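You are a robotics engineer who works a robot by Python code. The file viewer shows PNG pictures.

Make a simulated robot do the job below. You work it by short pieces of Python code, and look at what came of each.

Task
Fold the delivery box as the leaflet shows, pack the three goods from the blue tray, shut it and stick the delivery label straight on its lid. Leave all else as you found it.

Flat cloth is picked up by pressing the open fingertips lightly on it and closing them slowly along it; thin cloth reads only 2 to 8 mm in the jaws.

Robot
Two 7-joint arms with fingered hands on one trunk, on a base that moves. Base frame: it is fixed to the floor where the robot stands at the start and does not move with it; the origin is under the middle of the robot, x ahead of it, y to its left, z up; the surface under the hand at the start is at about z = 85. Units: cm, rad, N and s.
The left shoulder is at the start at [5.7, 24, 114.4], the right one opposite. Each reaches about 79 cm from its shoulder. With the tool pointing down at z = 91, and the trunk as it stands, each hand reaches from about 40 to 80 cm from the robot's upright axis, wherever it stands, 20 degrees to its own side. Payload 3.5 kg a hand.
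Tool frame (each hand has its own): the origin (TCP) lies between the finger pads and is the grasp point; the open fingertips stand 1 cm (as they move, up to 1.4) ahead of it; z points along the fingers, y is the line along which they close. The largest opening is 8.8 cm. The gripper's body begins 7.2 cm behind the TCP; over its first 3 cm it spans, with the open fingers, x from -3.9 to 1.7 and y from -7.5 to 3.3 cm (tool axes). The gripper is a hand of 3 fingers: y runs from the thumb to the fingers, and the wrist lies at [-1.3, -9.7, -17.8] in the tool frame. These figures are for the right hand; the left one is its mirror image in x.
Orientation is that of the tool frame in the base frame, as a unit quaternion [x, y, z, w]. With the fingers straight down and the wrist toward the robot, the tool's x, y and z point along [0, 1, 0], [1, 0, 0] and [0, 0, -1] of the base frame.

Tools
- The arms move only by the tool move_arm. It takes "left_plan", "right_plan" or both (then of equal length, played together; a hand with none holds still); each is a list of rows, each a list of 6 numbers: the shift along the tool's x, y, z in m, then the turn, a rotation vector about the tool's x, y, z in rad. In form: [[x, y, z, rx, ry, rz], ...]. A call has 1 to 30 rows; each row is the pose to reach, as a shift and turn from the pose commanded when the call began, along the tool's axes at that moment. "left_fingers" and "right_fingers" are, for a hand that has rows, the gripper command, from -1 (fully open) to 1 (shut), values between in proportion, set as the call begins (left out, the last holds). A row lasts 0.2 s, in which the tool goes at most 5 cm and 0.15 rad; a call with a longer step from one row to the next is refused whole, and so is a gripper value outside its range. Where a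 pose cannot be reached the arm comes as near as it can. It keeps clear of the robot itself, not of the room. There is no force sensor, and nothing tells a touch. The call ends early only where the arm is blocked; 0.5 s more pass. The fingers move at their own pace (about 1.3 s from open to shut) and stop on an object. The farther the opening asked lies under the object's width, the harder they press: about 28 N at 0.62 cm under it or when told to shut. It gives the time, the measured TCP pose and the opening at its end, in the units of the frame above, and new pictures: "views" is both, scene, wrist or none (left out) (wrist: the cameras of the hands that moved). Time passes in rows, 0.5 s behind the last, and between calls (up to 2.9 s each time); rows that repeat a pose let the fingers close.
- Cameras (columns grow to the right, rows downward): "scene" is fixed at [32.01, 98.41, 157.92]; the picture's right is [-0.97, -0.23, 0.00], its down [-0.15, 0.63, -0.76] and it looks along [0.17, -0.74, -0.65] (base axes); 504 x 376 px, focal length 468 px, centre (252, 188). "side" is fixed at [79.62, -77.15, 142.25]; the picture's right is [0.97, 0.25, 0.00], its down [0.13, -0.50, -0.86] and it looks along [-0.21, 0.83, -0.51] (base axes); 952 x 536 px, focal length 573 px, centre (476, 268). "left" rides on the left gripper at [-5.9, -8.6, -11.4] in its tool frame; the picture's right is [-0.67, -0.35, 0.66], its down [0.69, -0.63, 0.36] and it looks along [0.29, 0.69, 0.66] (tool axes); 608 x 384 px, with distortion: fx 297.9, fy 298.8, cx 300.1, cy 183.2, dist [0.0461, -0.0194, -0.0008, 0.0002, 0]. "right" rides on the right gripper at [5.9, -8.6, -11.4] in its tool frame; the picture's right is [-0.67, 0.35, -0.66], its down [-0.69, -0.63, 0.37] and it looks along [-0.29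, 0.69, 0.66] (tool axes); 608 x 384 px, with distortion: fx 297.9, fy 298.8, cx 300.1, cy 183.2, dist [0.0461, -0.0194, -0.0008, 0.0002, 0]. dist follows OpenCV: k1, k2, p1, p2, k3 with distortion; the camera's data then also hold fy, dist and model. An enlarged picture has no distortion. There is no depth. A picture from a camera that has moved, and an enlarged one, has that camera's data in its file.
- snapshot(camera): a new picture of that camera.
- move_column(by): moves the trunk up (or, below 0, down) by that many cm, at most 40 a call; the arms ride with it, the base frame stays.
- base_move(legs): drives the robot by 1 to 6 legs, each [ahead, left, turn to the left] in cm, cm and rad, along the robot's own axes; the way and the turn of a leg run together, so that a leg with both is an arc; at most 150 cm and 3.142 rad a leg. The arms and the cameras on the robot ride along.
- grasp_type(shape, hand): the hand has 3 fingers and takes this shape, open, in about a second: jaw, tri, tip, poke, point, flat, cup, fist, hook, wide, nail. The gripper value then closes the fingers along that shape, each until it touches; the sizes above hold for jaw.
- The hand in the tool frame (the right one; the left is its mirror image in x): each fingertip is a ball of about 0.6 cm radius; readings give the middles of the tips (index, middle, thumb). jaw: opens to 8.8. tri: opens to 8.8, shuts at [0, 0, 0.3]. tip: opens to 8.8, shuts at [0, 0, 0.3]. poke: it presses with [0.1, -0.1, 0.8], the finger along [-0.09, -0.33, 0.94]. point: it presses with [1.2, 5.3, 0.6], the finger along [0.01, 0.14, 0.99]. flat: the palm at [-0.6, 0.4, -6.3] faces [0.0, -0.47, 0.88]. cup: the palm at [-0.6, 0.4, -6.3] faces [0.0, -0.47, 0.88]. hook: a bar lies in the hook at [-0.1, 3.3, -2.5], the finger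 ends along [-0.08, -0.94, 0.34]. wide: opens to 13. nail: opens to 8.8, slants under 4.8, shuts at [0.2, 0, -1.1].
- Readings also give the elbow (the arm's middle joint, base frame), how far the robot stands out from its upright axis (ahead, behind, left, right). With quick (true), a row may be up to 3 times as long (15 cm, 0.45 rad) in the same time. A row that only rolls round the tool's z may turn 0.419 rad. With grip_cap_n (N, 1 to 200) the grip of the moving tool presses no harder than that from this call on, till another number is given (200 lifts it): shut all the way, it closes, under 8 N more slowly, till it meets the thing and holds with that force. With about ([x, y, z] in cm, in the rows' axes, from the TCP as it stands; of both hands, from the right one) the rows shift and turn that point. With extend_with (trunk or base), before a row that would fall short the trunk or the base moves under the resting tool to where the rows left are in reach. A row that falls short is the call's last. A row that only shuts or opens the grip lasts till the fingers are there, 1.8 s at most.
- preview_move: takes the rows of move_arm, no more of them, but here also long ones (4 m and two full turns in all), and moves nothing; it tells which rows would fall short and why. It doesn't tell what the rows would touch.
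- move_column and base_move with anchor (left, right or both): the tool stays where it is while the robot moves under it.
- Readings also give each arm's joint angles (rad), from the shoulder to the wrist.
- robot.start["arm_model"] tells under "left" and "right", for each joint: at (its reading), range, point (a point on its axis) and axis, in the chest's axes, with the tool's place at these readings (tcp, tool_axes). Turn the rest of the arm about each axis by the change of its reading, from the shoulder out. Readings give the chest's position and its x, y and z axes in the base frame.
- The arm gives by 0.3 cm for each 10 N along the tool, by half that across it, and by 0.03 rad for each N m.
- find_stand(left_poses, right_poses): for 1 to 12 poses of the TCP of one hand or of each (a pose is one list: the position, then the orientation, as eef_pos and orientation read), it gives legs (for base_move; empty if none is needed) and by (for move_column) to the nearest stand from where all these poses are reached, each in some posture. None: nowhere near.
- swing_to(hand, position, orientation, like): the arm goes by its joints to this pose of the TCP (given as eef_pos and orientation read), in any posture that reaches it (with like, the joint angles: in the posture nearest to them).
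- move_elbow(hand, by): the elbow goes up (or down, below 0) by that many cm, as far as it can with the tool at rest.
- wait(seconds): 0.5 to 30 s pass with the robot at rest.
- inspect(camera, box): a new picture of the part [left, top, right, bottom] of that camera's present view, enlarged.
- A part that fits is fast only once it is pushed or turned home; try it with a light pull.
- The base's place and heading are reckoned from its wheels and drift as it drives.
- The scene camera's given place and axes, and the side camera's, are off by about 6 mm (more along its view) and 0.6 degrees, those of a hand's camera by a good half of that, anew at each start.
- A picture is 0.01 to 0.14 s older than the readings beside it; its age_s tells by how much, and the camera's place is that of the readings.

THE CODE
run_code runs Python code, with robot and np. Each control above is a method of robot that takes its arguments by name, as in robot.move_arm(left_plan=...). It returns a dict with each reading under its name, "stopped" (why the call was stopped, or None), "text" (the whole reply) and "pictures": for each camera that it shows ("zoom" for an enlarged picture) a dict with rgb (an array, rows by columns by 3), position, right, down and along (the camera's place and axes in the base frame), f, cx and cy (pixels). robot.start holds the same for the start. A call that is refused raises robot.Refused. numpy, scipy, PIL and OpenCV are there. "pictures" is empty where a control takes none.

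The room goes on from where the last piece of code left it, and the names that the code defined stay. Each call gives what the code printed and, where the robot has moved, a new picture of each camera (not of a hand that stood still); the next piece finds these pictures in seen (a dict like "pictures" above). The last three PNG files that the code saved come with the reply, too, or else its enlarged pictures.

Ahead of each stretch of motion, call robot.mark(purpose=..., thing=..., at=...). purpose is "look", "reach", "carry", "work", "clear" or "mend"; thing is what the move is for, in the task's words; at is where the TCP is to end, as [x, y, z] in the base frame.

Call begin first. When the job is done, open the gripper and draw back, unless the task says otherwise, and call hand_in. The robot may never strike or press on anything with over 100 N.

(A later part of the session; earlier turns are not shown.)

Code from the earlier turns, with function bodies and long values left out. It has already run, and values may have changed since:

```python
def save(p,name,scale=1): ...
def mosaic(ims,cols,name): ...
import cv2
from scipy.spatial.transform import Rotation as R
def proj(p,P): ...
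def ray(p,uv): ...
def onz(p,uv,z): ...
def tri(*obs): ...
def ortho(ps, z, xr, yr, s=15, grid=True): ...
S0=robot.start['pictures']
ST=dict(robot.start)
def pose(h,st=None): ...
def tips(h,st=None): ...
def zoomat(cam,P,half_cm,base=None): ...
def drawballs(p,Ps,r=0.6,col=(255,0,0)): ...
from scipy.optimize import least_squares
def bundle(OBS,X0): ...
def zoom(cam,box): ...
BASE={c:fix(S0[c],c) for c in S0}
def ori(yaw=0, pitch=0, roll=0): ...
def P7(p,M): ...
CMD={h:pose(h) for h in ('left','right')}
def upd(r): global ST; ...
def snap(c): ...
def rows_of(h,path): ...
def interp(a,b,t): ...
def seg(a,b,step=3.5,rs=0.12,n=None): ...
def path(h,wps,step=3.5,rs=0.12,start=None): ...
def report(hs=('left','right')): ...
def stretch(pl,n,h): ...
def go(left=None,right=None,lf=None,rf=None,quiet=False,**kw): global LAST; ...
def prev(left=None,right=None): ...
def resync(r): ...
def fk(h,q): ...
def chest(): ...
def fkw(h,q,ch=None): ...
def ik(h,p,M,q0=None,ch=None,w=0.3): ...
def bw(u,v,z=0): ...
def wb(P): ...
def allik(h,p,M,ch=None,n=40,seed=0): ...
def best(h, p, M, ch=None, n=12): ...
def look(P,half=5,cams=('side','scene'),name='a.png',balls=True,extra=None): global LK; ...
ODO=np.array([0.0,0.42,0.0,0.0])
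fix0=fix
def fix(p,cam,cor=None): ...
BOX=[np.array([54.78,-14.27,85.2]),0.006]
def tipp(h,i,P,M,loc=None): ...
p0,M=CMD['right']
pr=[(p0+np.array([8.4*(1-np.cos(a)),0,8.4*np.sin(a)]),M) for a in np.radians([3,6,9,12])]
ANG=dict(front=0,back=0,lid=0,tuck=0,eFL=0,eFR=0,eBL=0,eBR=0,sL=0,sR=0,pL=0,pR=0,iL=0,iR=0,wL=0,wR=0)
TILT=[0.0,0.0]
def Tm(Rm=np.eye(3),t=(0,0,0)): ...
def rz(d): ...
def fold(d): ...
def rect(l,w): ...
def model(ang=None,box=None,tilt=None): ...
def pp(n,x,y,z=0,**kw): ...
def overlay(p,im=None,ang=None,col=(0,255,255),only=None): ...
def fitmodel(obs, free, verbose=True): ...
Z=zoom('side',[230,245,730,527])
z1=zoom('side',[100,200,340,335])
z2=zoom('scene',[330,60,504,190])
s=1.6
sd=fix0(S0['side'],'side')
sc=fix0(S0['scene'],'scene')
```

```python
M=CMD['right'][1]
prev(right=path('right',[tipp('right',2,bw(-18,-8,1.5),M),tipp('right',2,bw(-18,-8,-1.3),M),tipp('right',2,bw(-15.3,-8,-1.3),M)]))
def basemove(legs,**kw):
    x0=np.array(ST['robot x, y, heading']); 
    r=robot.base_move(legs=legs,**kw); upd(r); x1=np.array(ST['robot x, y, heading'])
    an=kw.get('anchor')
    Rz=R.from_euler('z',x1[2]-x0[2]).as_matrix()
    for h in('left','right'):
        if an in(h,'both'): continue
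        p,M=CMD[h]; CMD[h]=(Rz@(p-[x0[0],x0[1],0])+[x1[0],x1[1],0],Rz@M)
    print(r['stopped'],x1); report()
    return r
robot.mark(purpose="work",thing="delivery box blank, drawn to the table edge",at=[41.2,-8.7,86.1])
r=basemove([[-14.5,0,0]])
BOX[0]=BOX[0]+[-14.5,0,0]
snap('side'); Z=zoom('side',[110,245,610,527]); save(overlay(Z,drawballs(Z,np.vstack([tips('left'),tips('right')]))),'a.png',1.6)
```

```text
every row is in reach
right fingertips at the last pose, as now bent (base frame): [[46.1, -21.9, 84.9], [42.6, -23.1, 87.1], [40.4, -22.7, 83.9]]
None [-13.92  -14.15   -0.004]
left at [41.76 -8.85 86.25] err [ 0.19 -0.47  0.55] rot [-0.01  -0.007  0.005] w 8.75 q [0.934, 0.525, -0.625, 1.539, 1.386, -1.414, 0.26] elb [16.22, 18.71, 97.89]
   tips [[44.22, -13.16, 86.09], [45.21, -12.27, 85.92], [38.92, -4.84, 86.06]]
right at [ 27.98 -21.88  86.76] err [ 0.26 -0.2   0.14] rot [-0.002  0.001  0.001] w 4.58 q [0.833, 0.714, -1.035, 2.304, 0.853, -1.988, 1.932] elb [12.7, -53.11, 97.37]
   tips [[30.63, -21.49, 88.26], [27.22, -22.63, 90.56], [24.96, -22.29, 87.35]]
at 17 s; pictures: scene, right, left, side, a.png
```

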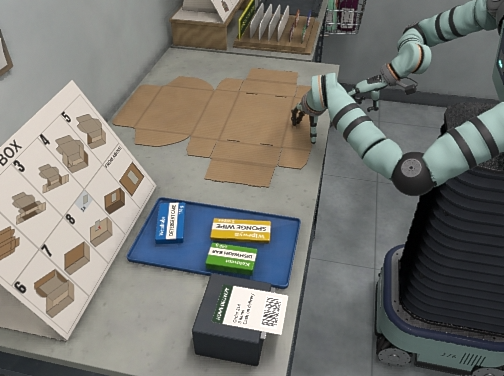

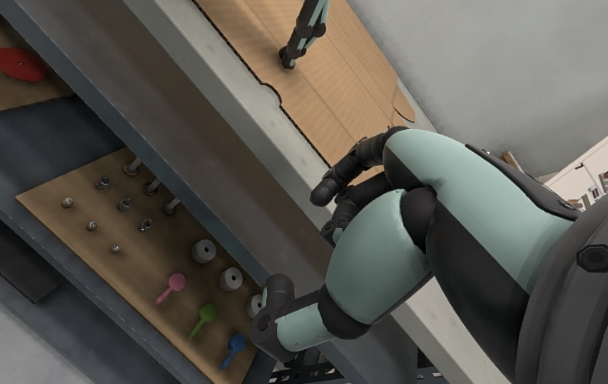

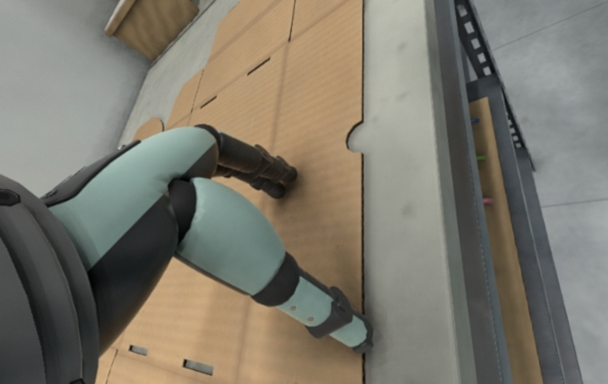

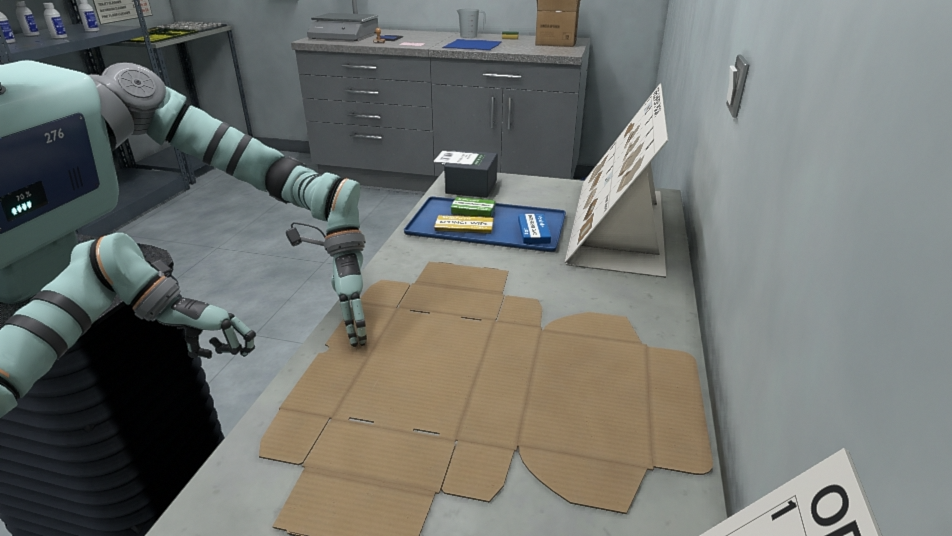

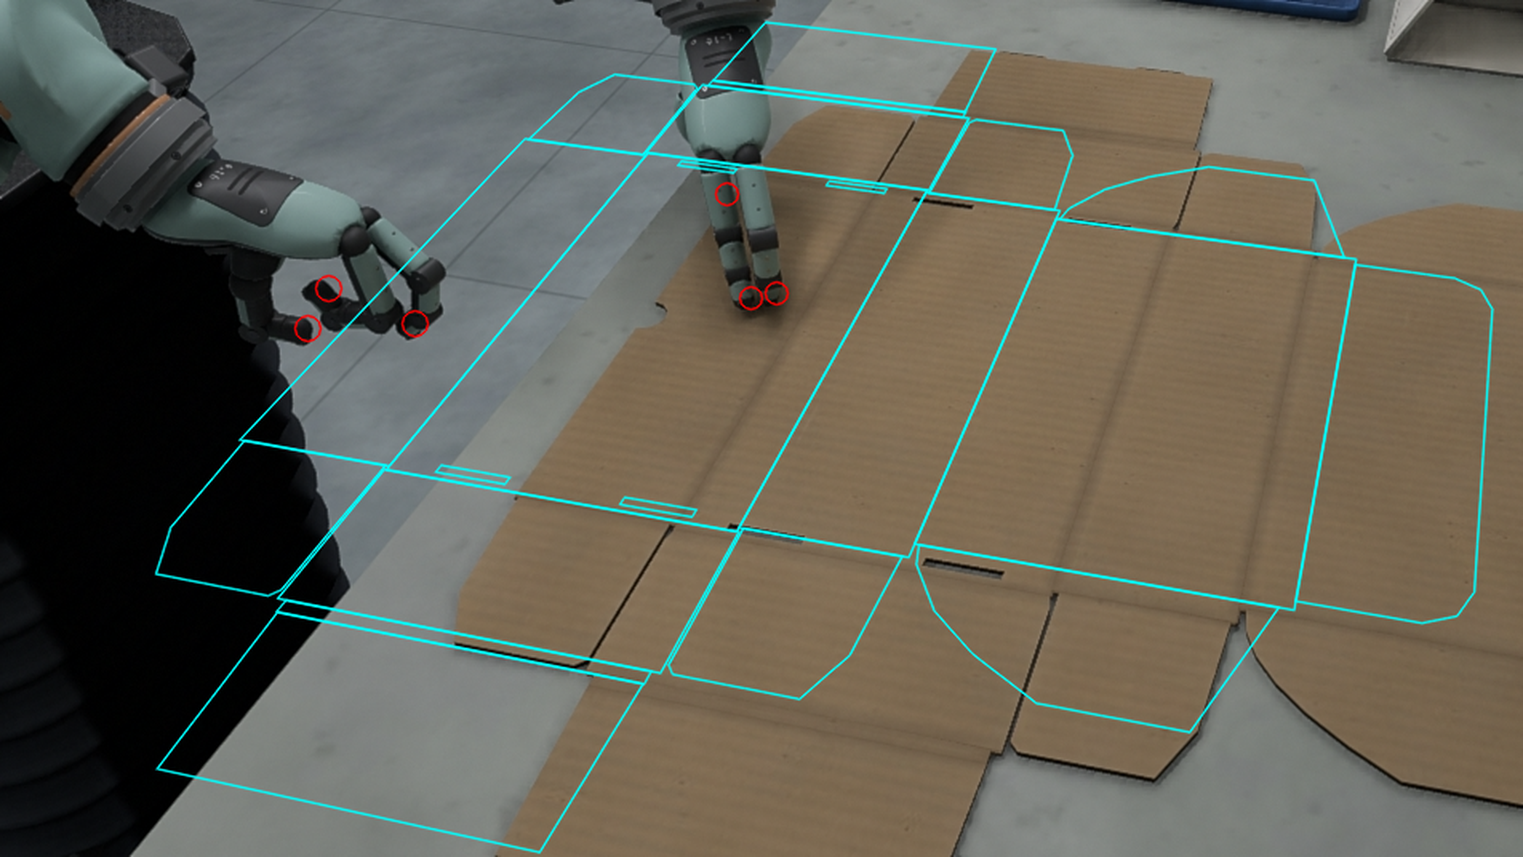

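```python
BOX[0]=BOX[0]+[14.5,0,0]
look(tips('left')[0],2.0,cams=('side','right','left'))
look(tips('left')[2],2.0,cams=('scene','right','left'),name='b.png')
print(ST['left_fingertips'])
```

```text
[[-0.47, 4.94, 0.22], [0.85, 4.78, 0.39], [-0.01, -4.92, 0.13]]
at 17 s; pictures: b.png
```

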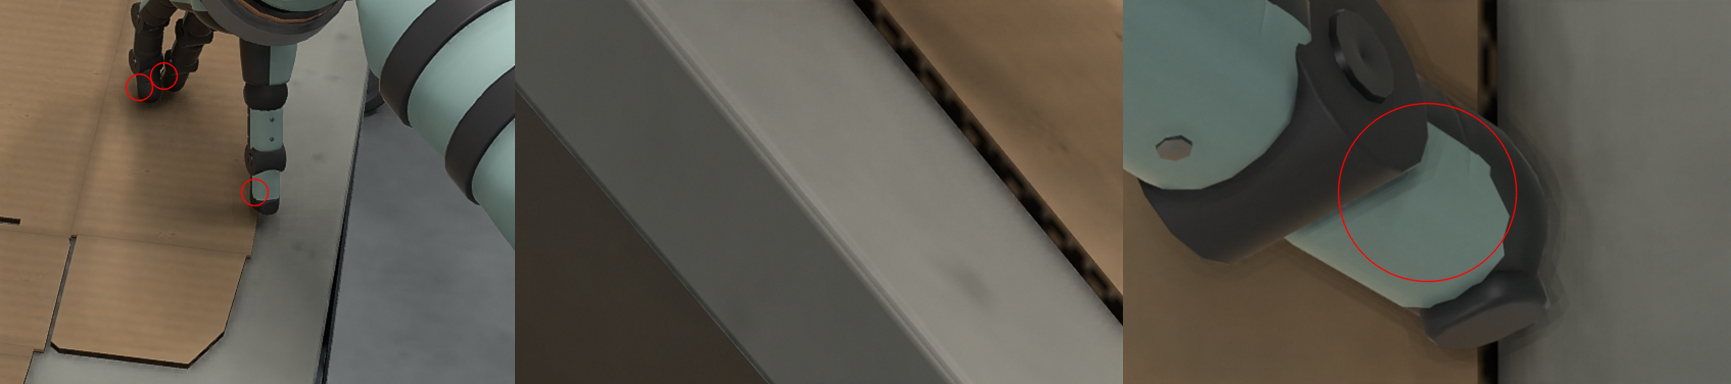

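View /workdir/runs/start0/a.png

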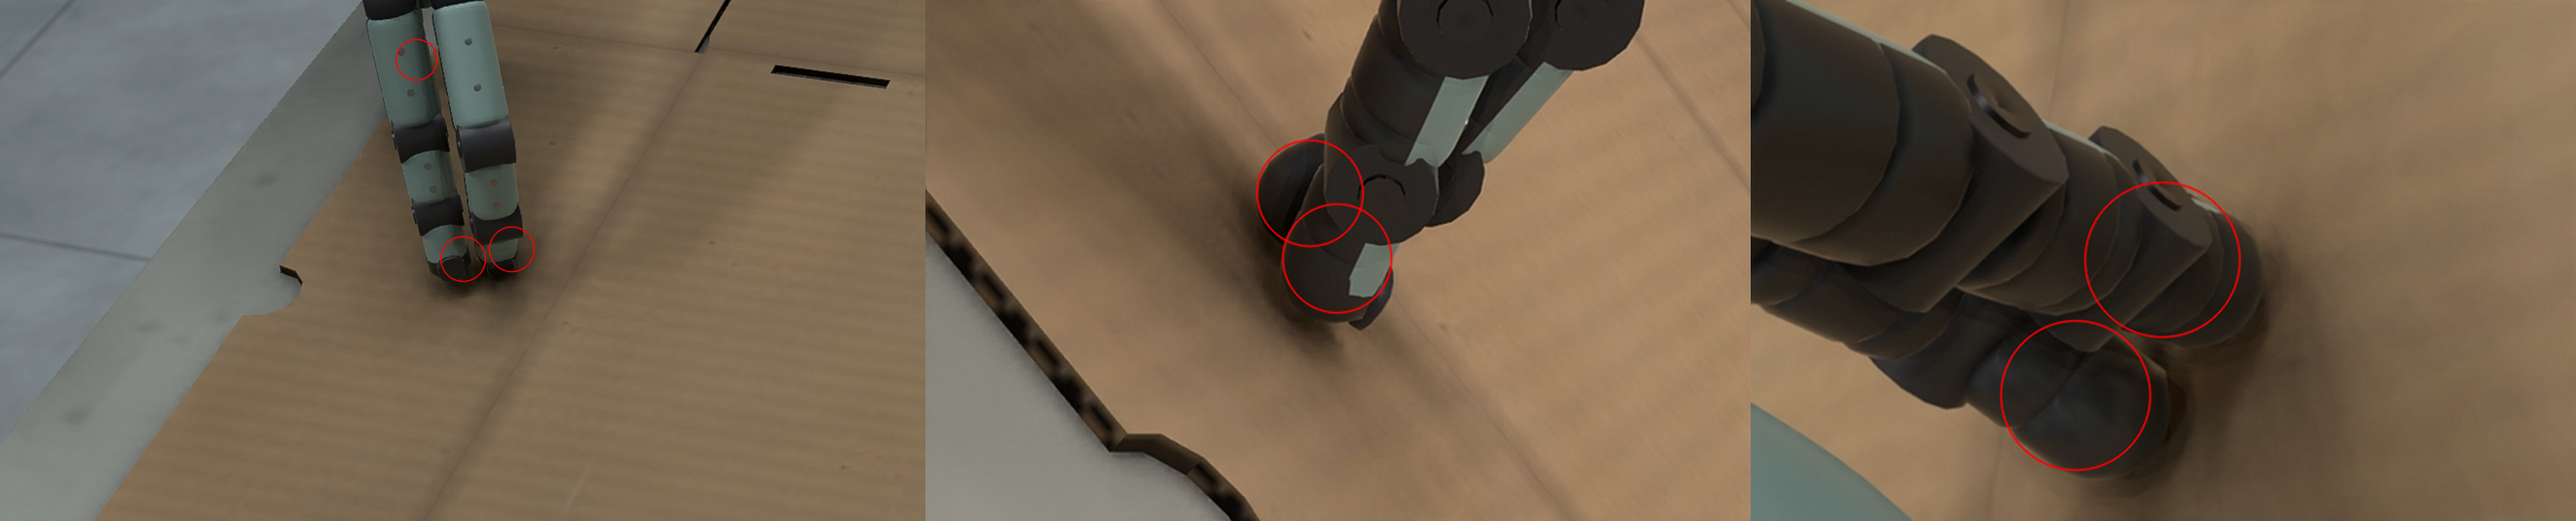

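```python
ODO[:3]=[0.4,0.55,0]; BOX[0]=BOX[0]+[0.4,0.13,0]
CMD['left']=(CMD['left'][0]+[0.2,-0.35,0.15],CMD['left'][1]); CMD['right']=(CMD['right'][0]+[0.3,-0.2,0.1],CMD['right'][1])
robot.mark(purpose="mend",thing="delivery box blank",at=[46.5,-9,89.5])
go(left=path('left',[([43,-9,89.5],ori(-45)),([46.5,-9.3,89.5],ori(-30))]))
r=robot.grasp_type(shape="flat",hand="left"); upd(r); print(ST['left_fingertips']); report(['left'])
snap('side');snap('scene')
look(pose('left')[0]+[2,0,3],10,cams=('side','scene'))
```

```text
left at [46.51 -9.44 89.9 ] err [ 0.01 -0.14  0.4 ] rot [-0.006 -0.01   0.002] w 8.75 q [1.058, 0.468, -0.642, 1.473, 1.154, -1.513, 0.787] elb [18.6, 16.41, 100.25]
   tips [[50.56, -12.31, 89.74], [51.41, -11.04, 89.63], [42.24, -7.0, 89.71]]
[[-0.91, 7.73, -1.71], [0.89, 8.59, -1.34], [-4.1, 4.32, -3.77]]
left at [46.55 -9.4  89.92] err [ 0.05 -0.1   0.42] rot [-0.006 -0.013  0.003] w 0.0 q [1.058, 0.469, -0.642, 1.473, 1.154, -1.511, 0.785] elb [18.6, 16.41, 100.25]
   tips [[52.78, -14.02, 91.74], [54.43, -12.89, 91.38], [48.21, -15.08, 93.75]]
at 19 s; pictures: scene, left, side, a.png
```

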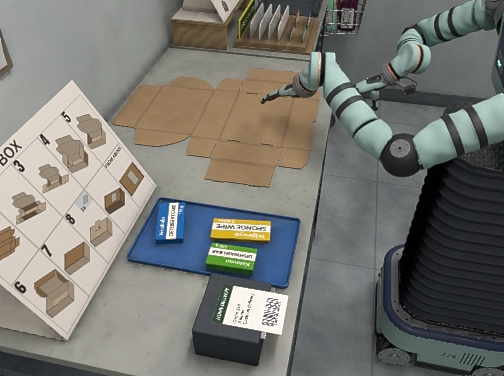

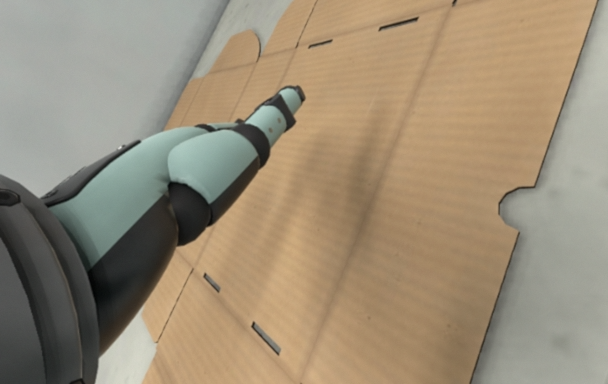

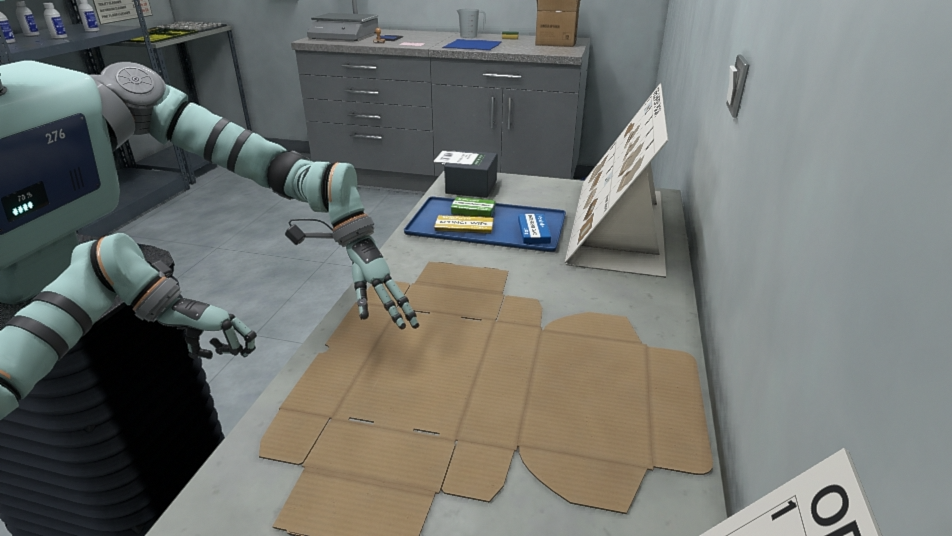

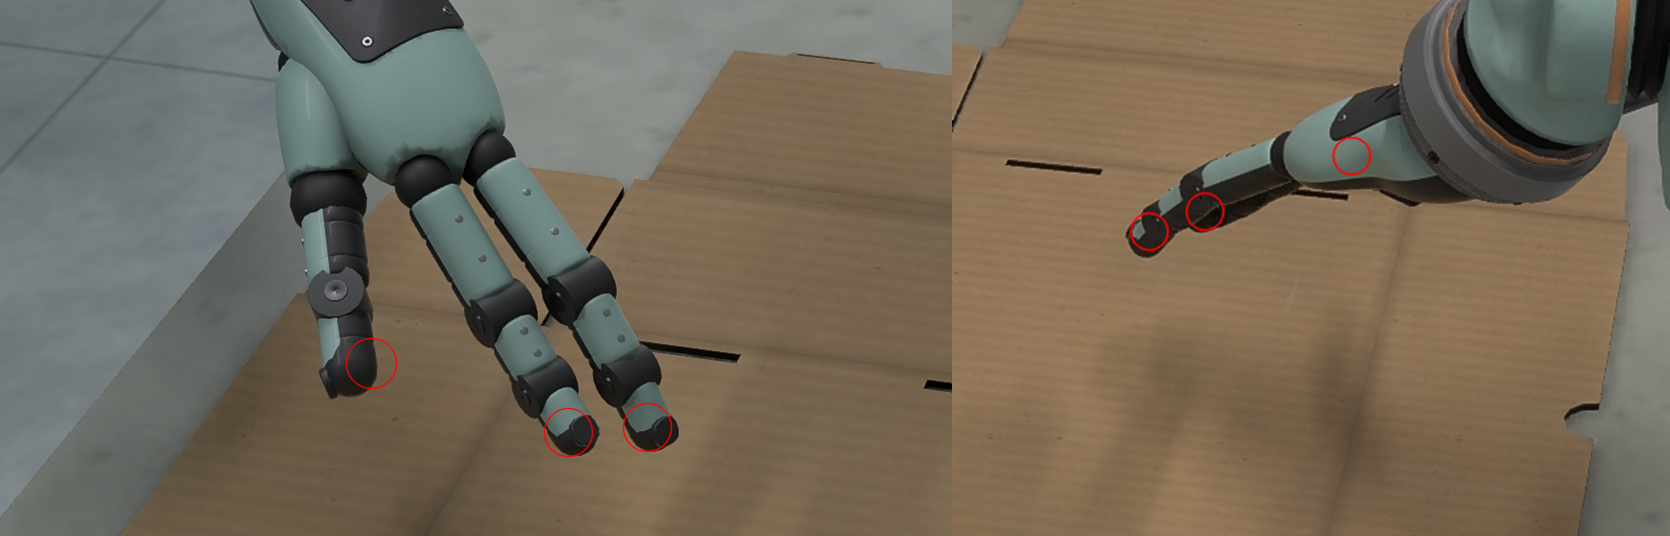

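```python
def trim(h,k=1.0):
    p,M=pose(h); CMD[h]=interp(CMD[h],(p,M),k)
trim('left'); trim('right')
FLAT={'left':np.array([0,8.16,-1.52]),'right':np.array([0,8.16,-1.52])}
M=ori(-30,0,9)
a=tipp('left',0,bw(-2.5,0.3,1.5),M,FLAT['left']); b=tipp('left',0,bw(-2.5,0.3,0.1),M,FLAT['left'])
c=(b[0]+[-5,0,0],M)
robot.mark(purpose="work",thing="delivery box blank, drawn to the table edge",at=list(map(float,b[0]+[-14.5,0,0])))
prev(left=path('left',[a,b,(b[0]+[-14.5,0,0],M)]))
go(left=path('left',[a,b+(0.7,),c+(1.5,)]))
print(ST['left_fingertips'])
snap('side'); Z=zoom('side',[110,245,610,527]); save(overlay(Z,drawballs(Z,np.vstack([tips('left'),tips('right')]))),'a.png',1.6)
```

```text
every row is in reach
left fingertips at the last pose, as now bent (base frame): [[37.9, -14.5, 85.4], [39.5, -13.3, 85.2], [33.1, -15.7, 86.9]]
left at [41.39 -9.65 83.85] err [-0.03 -0.04  0.05] rot [-0.009 -0.001  0.003] w 8.05 q [0.904, 0.452, -0.759, 1.658, 0.906, -1.564, 0.916] elb [15.66, 17.02, 96.22]
   tips [[47.69, -14.96, 85.92], [49.48, -13.54, 85.63], [43.5, -15.46, 87.29]]
[[-1.15, 8.12, -2.22], [0.9, 8.96, -1.61], [-3.44, 4.74, -3.97]]
at 21 s; pictures: scene, left, side, a.png
```

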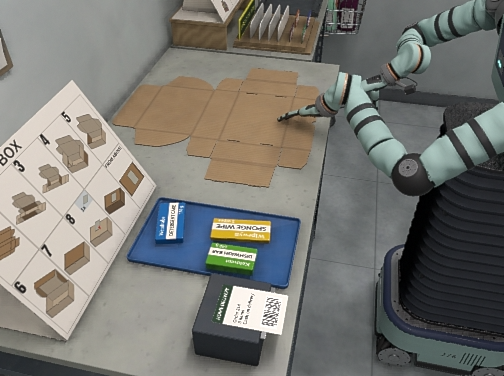

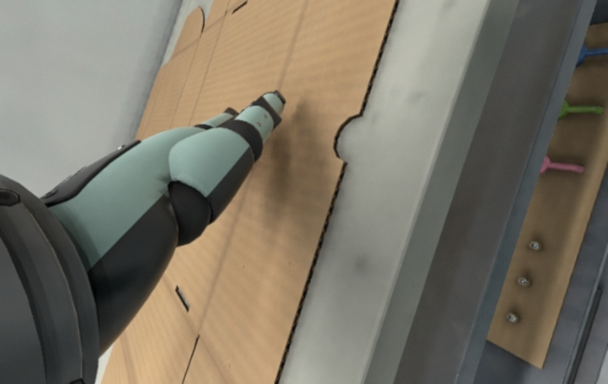

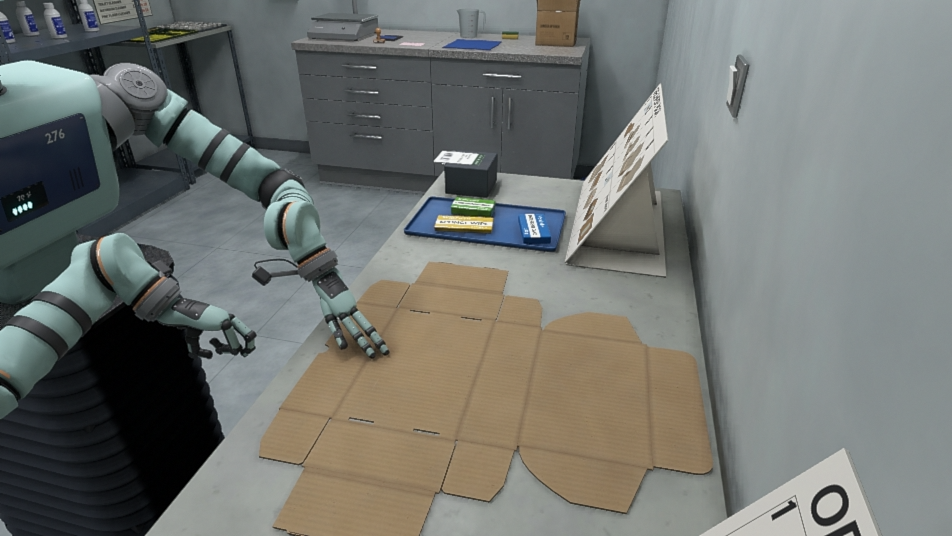

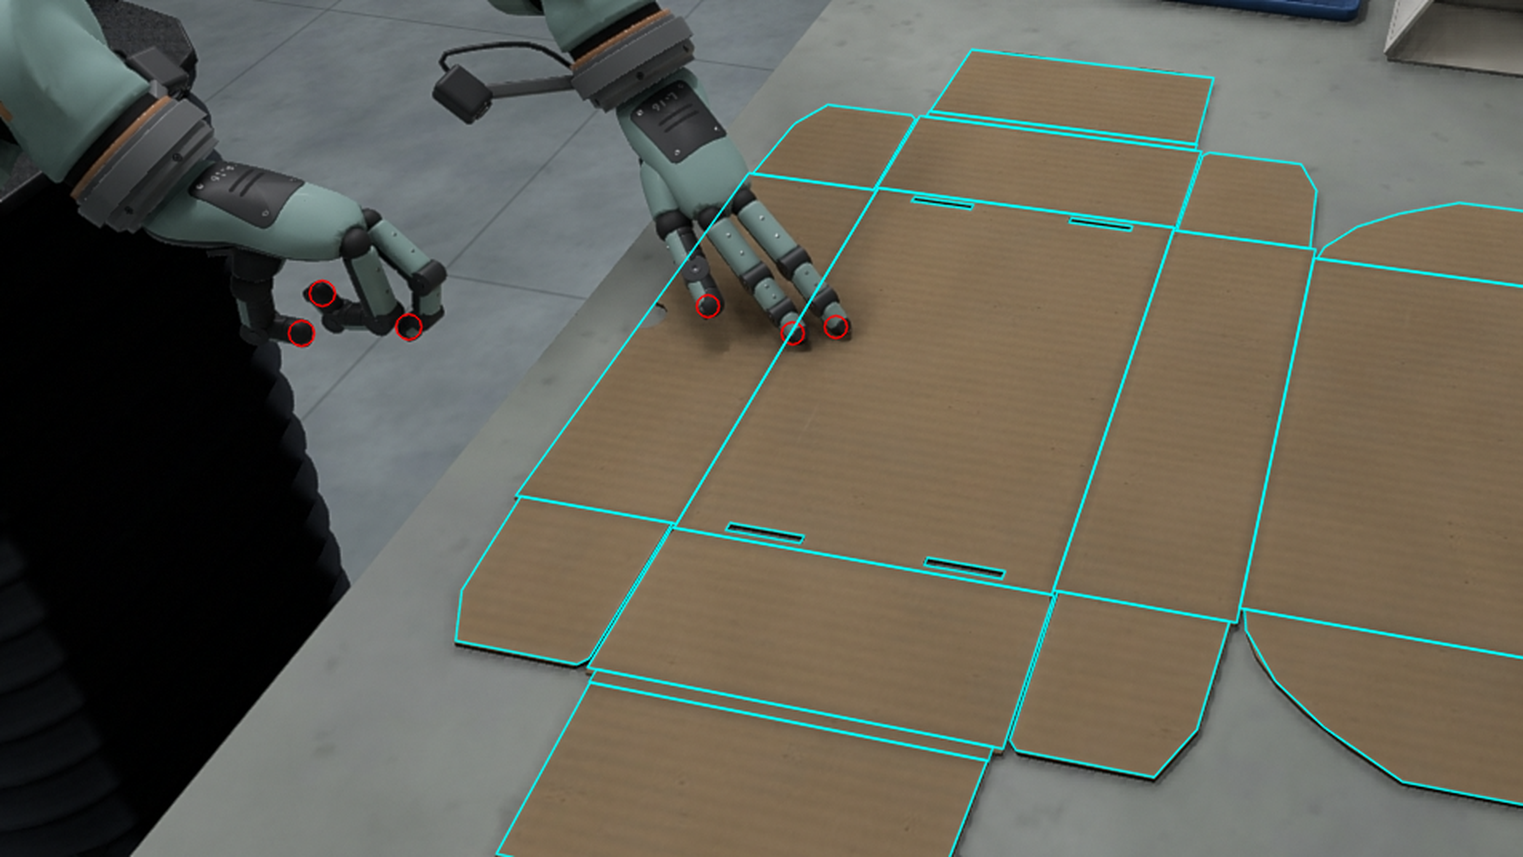

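```python
p,M=CMD['left']
go(left=path('left',[(p+[0.5,0,-1.1],M,0.6),(p+[-2.5,0,-1.1],M,1.0)]))
print(ST['left_fingertips'])
snap('side'); Z=zoom('side',[110,245,610,527]); save(overlay(Z,drawballs(Z,np.vstack([tips('left'),tips('right')]))),'a.png',1.6)
```

```text
left at [38.92 -9.58 83.29] err [0.   0.03 0.59] rot [-0.02  -0.024  0.006] w 0.0 q [0.838, 0.466, -0.771, 1.765, 0.855, -1.592, 0.97] elb [13.73, 17.78, 94.98]
   tips [[45.47, -14.74, 85.63], [47.24, -13.54, 85.58], [40.97, -15.35, 86.84]]
[[-0.92, 8.31, -2.25], [0.97, 9.25, -1.89], [-3.44, 4.74, -3.97]]
at 23 s; pictures: scene, left, side, a.png
```

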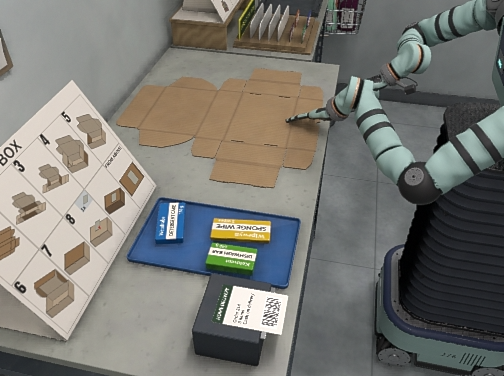

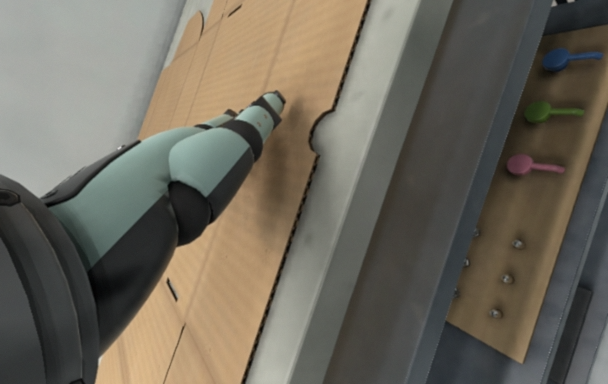

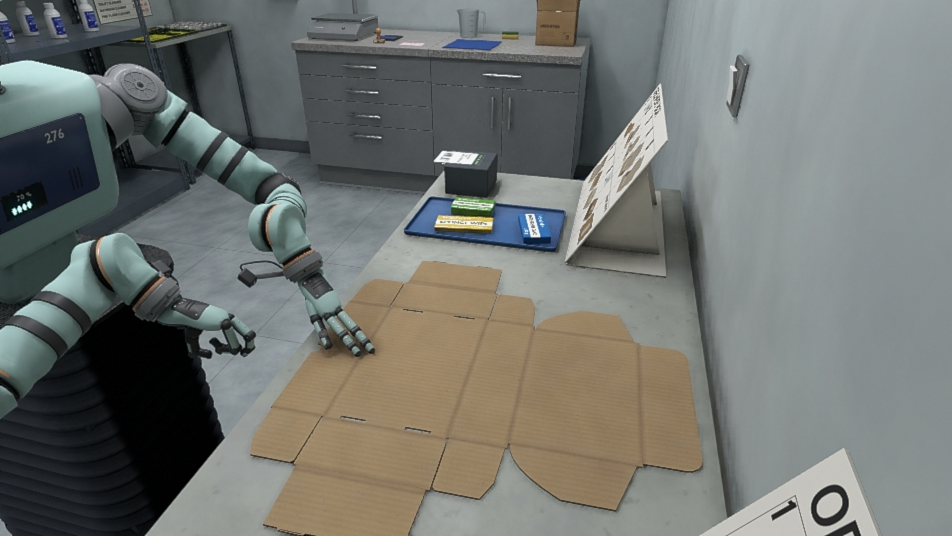

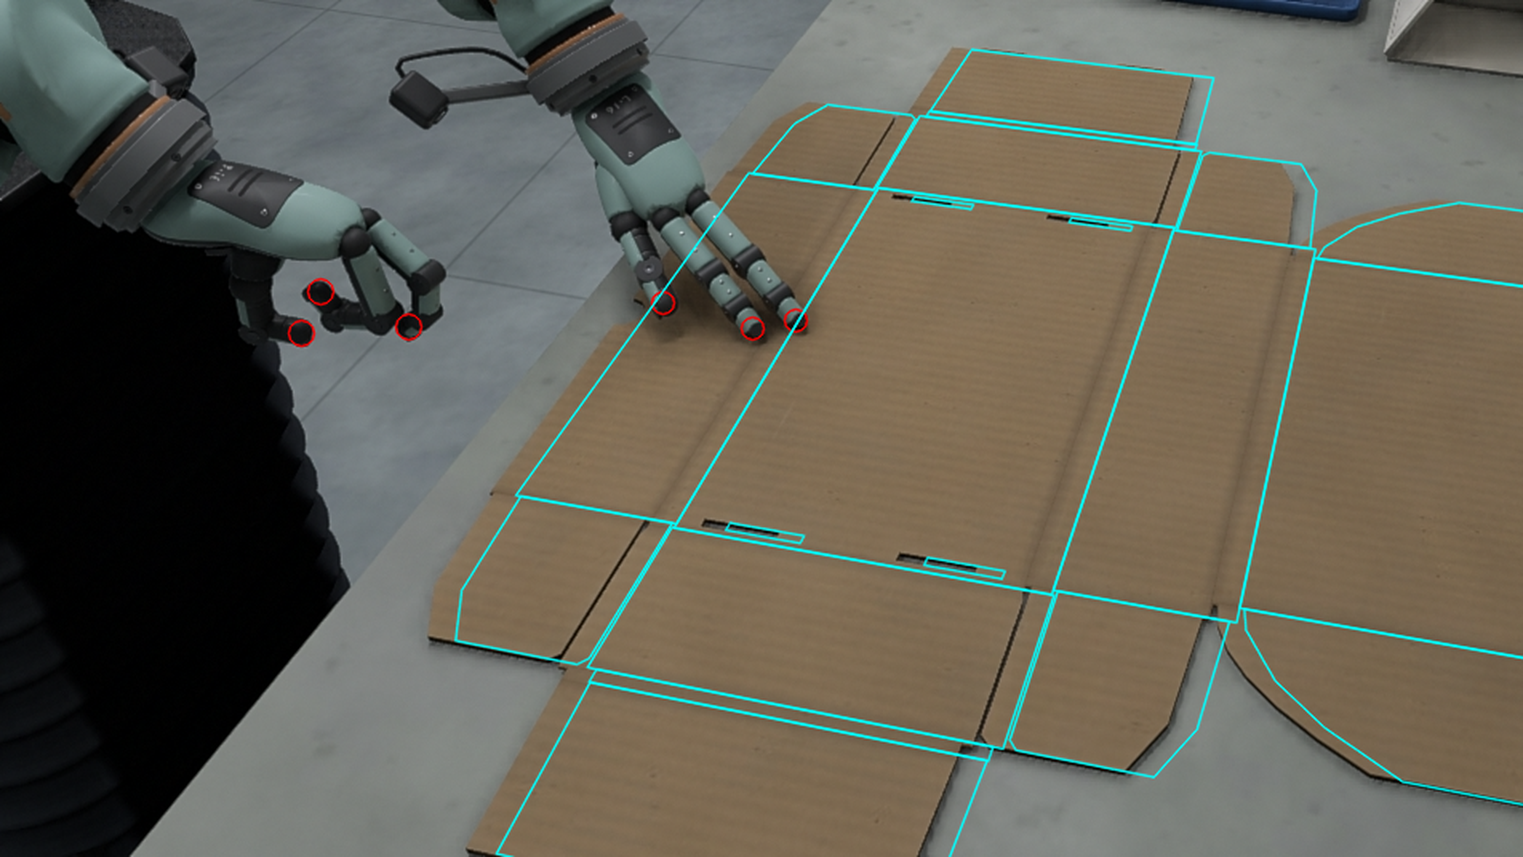

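```python
p,M=CMD['left']
go(left=path('left',[(p+[-6,0,-0.15],M,1.2)]))
print(ST['left_fingertips'])
snap('side'); Z=zoom('side',[110,245,610,527]); save(overlay(Z,drawballs(Z,np.vstack([tips('left'),tips('right')]))),'a.png',1.6)
```

```text
left at [32.96 -9.72 83.31] err [ 0.04 -0.11  0.76] rot [-0.031 -0.037  0.009] w 0.0 q [0.719, 0.483, -0.798, 1.993, 0.81, -1.733, 1.107] elb [10.92, 19.12, 92.28]
   tips [[39.47, -14.8, 85.66], [41.03, -13.52, 85.56], [34.98, -15.44, 86.95]]
[[-0.92, 8.27, -2.12], [0.92, 8.99, -1.71], [-3.44, 4.74, -3.97]]
at 25 s; pictures: scene, left, side, a.png
```

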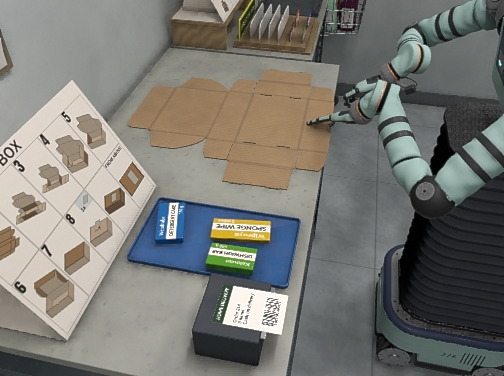

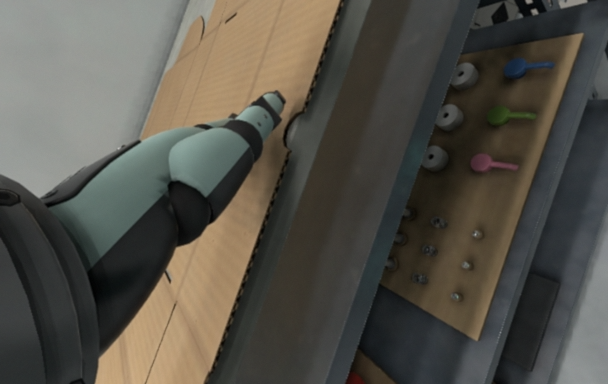

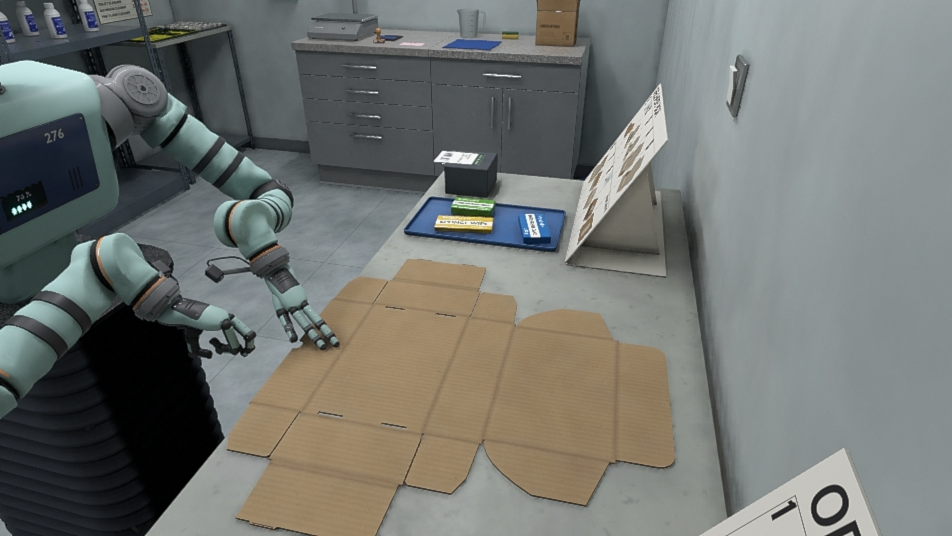

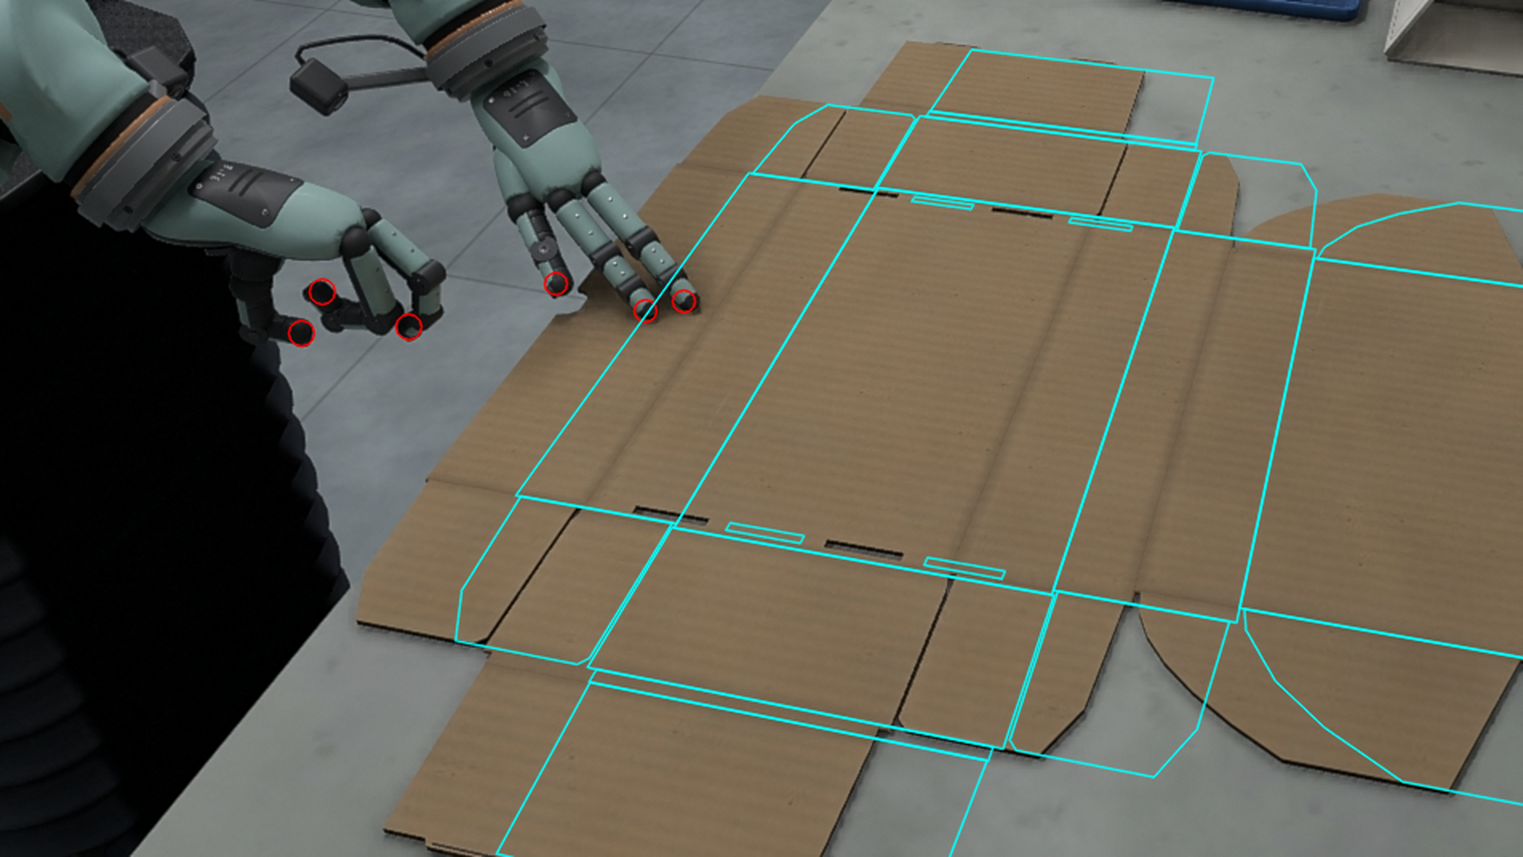

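```python
p,M=CMD['left']
go(left=path('left',[(p+[-2.8,0,-0.15],M,1.0),(p+[-2.8,0,1.2],M,1.4),(p+[-1,0,4],M,3)]))
snap('side'); Z=zoom('side',[110,245,610,527]); 
BOX[0]=BOX[0]+[-6.2,0,0]
save(overlay(Z,drawballs(Z,np.vstack([tips('left'),tips('right')]))),'a.png',1.6)
snap('left');snap('right')
mosaic([ortho([BASE[c]],85.2,(28,70),(-40,5),18) for c in('left','right')],2,'c.png')
```

```text
left at [31.72 -9.54 86.64] err [-0.2   0.07  0.09] rot [-0.006  0.001 -0.002] w 8.05 q [0.764, 0.473, -0.75, 2.07, 0.991, -1.95, 1.192] elb [12.22, 18.45, 93.56]
   tips [[37.98, -14.62, 88.4], [39.22, -13.13, 87.78], [33.81, -15.37, 90.05]]
at 26 s; pictures: scene, left, side, a.png, c.png
```

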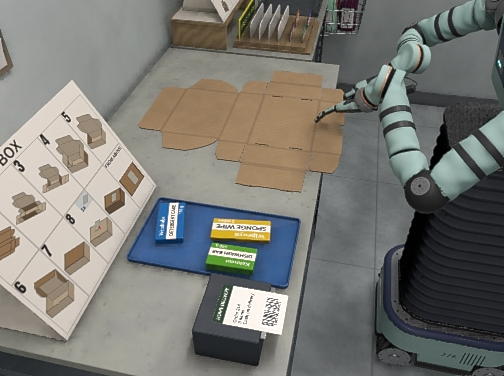

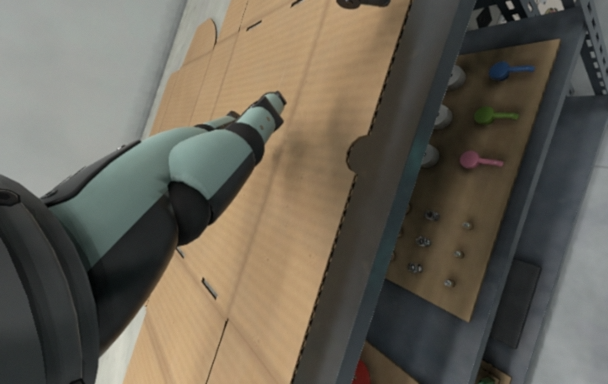

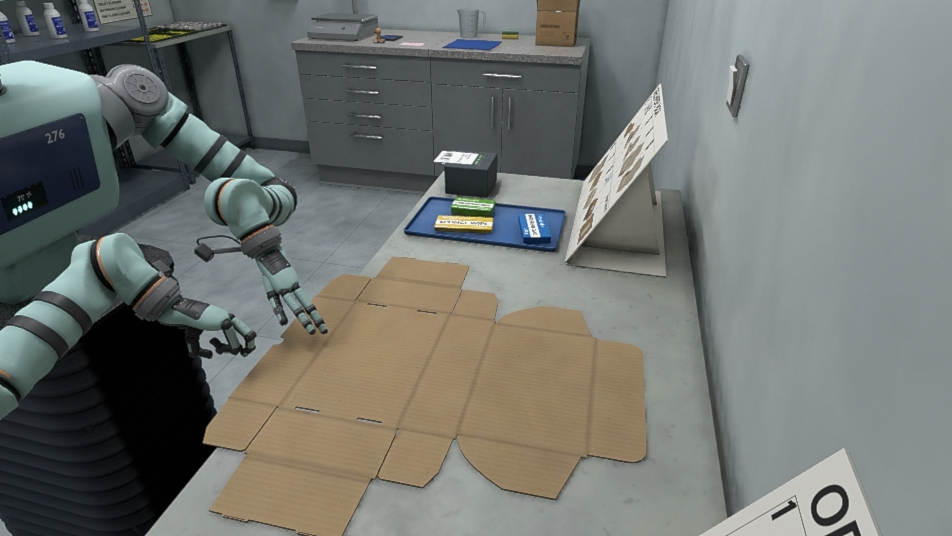

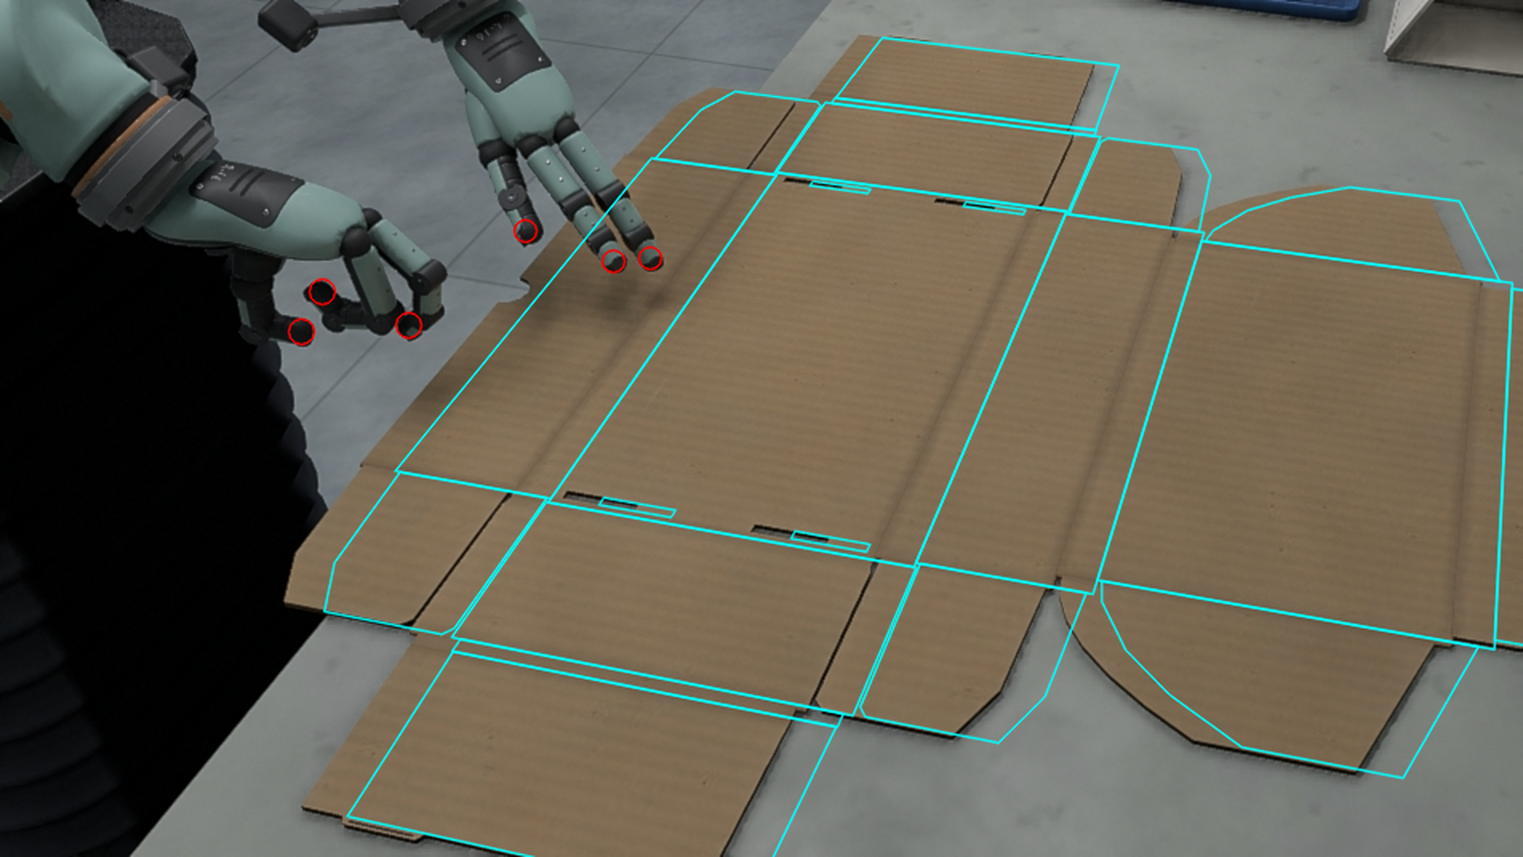

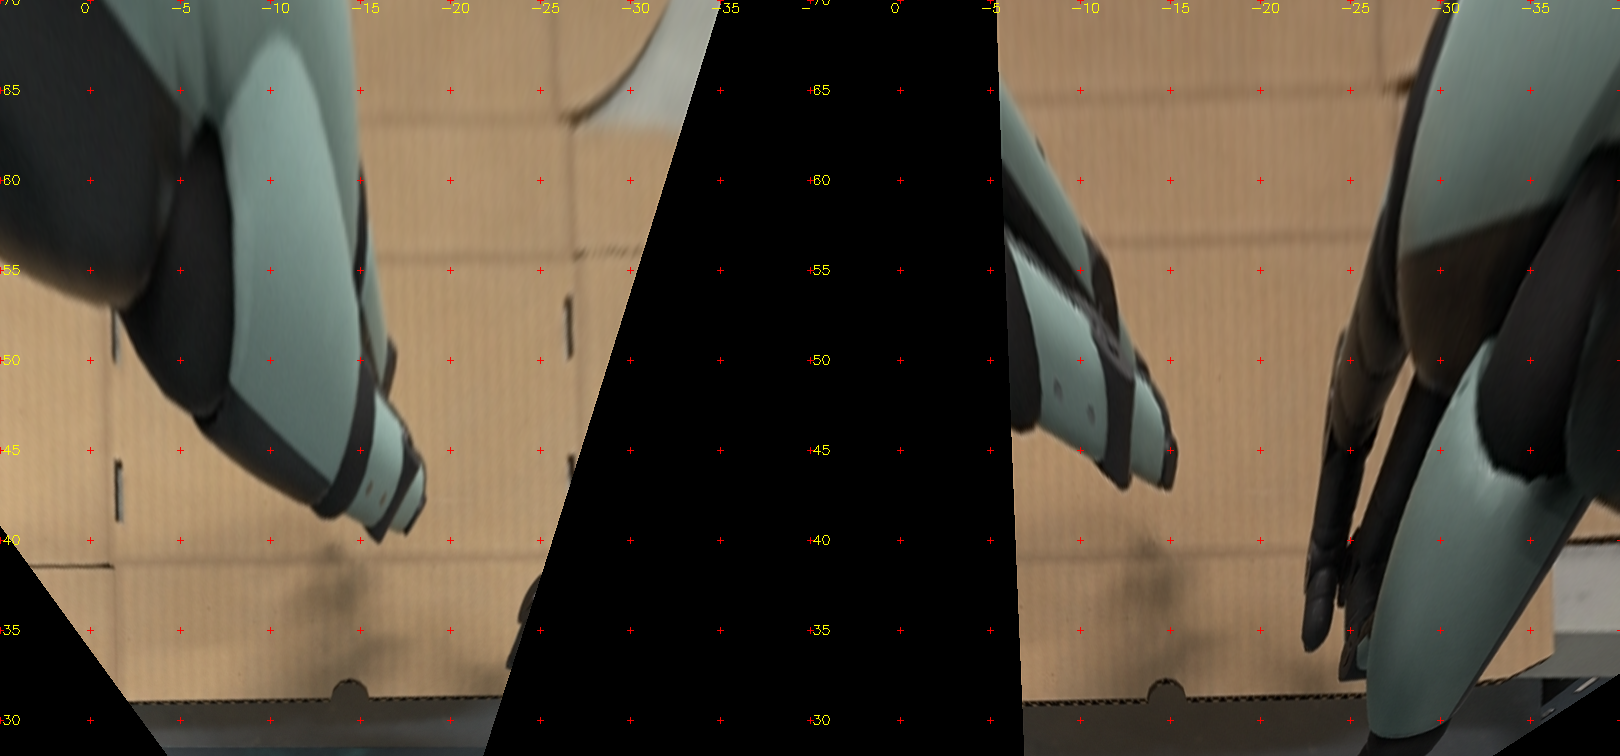

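```python
s=1.6
fitmodel([(Z,np.array(uv)/s,n,c) for uv,n,c in [((601,500),'base',(-4.6,-12.95)),((790,533),'base',(4.6,-12.95)),((813,183),'base',(-4.6,12.95)),((965,205),'base',(4.6,12.95)),((1358,770),'wR',(7,13.6)),((285,601),'eFR',(8.1,-6.05)),((1094,63),'iL',(7.8,-8)),((956,735),'eBR',(8.1,6.05))]],['xy','yaw'])
ML=ori(-62,-14,6)
pl=path('left',[tipp('left',0,bw(1.5,2,2.2),ML,FLAT['left']),tipp('left',0,bw(1.5,2,-0.3),ML,FLAT['left'])+(0.9,)])
MR=ori(8,9)
pr=path('right',[tipp('right',2,bw(-19.5,-7.5,0.6),MR),tipp('right',2,bw(-18.2,-7.5,-1.3),MR)+(1.2,)],step=1.2)
pr=stretch(pr,len(pl)-2,'right')+path('right',[tipp('right',2,bw(-15.2,-7.5,-1.3),MR)],step=1.6,start=pr[-1])
print(len(pl),len(pr))
prev(left=pl,right=pr)
```

```text
BOX [array([ 47.9  , -14.121,  85.2  ]), np.float64(0.024905913209337587)] tilt [0. 0.] {} res [ 0.01  0.02  0.1   0.07 -0.03  0.    0.03 -0.06 -0.1   0.01  0.1   0.07 -0.01 -0.04 -0.09 -0.02]
8 8
every row is in reach
left fingertips at the last pose, as now bent (base frame): [[48.2, -12.5, 85.3], [49.9, -11.6, 84.4], [44.6, -11.3, 87.7]]
right fingertips at the last pose, as now bent (base frame): [[38.4, -21.2, 84.9], [34.9, -22.4, 87.1], [32.7, -22.0, 84.0]]
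at 26 s; pictures: scene, side
```

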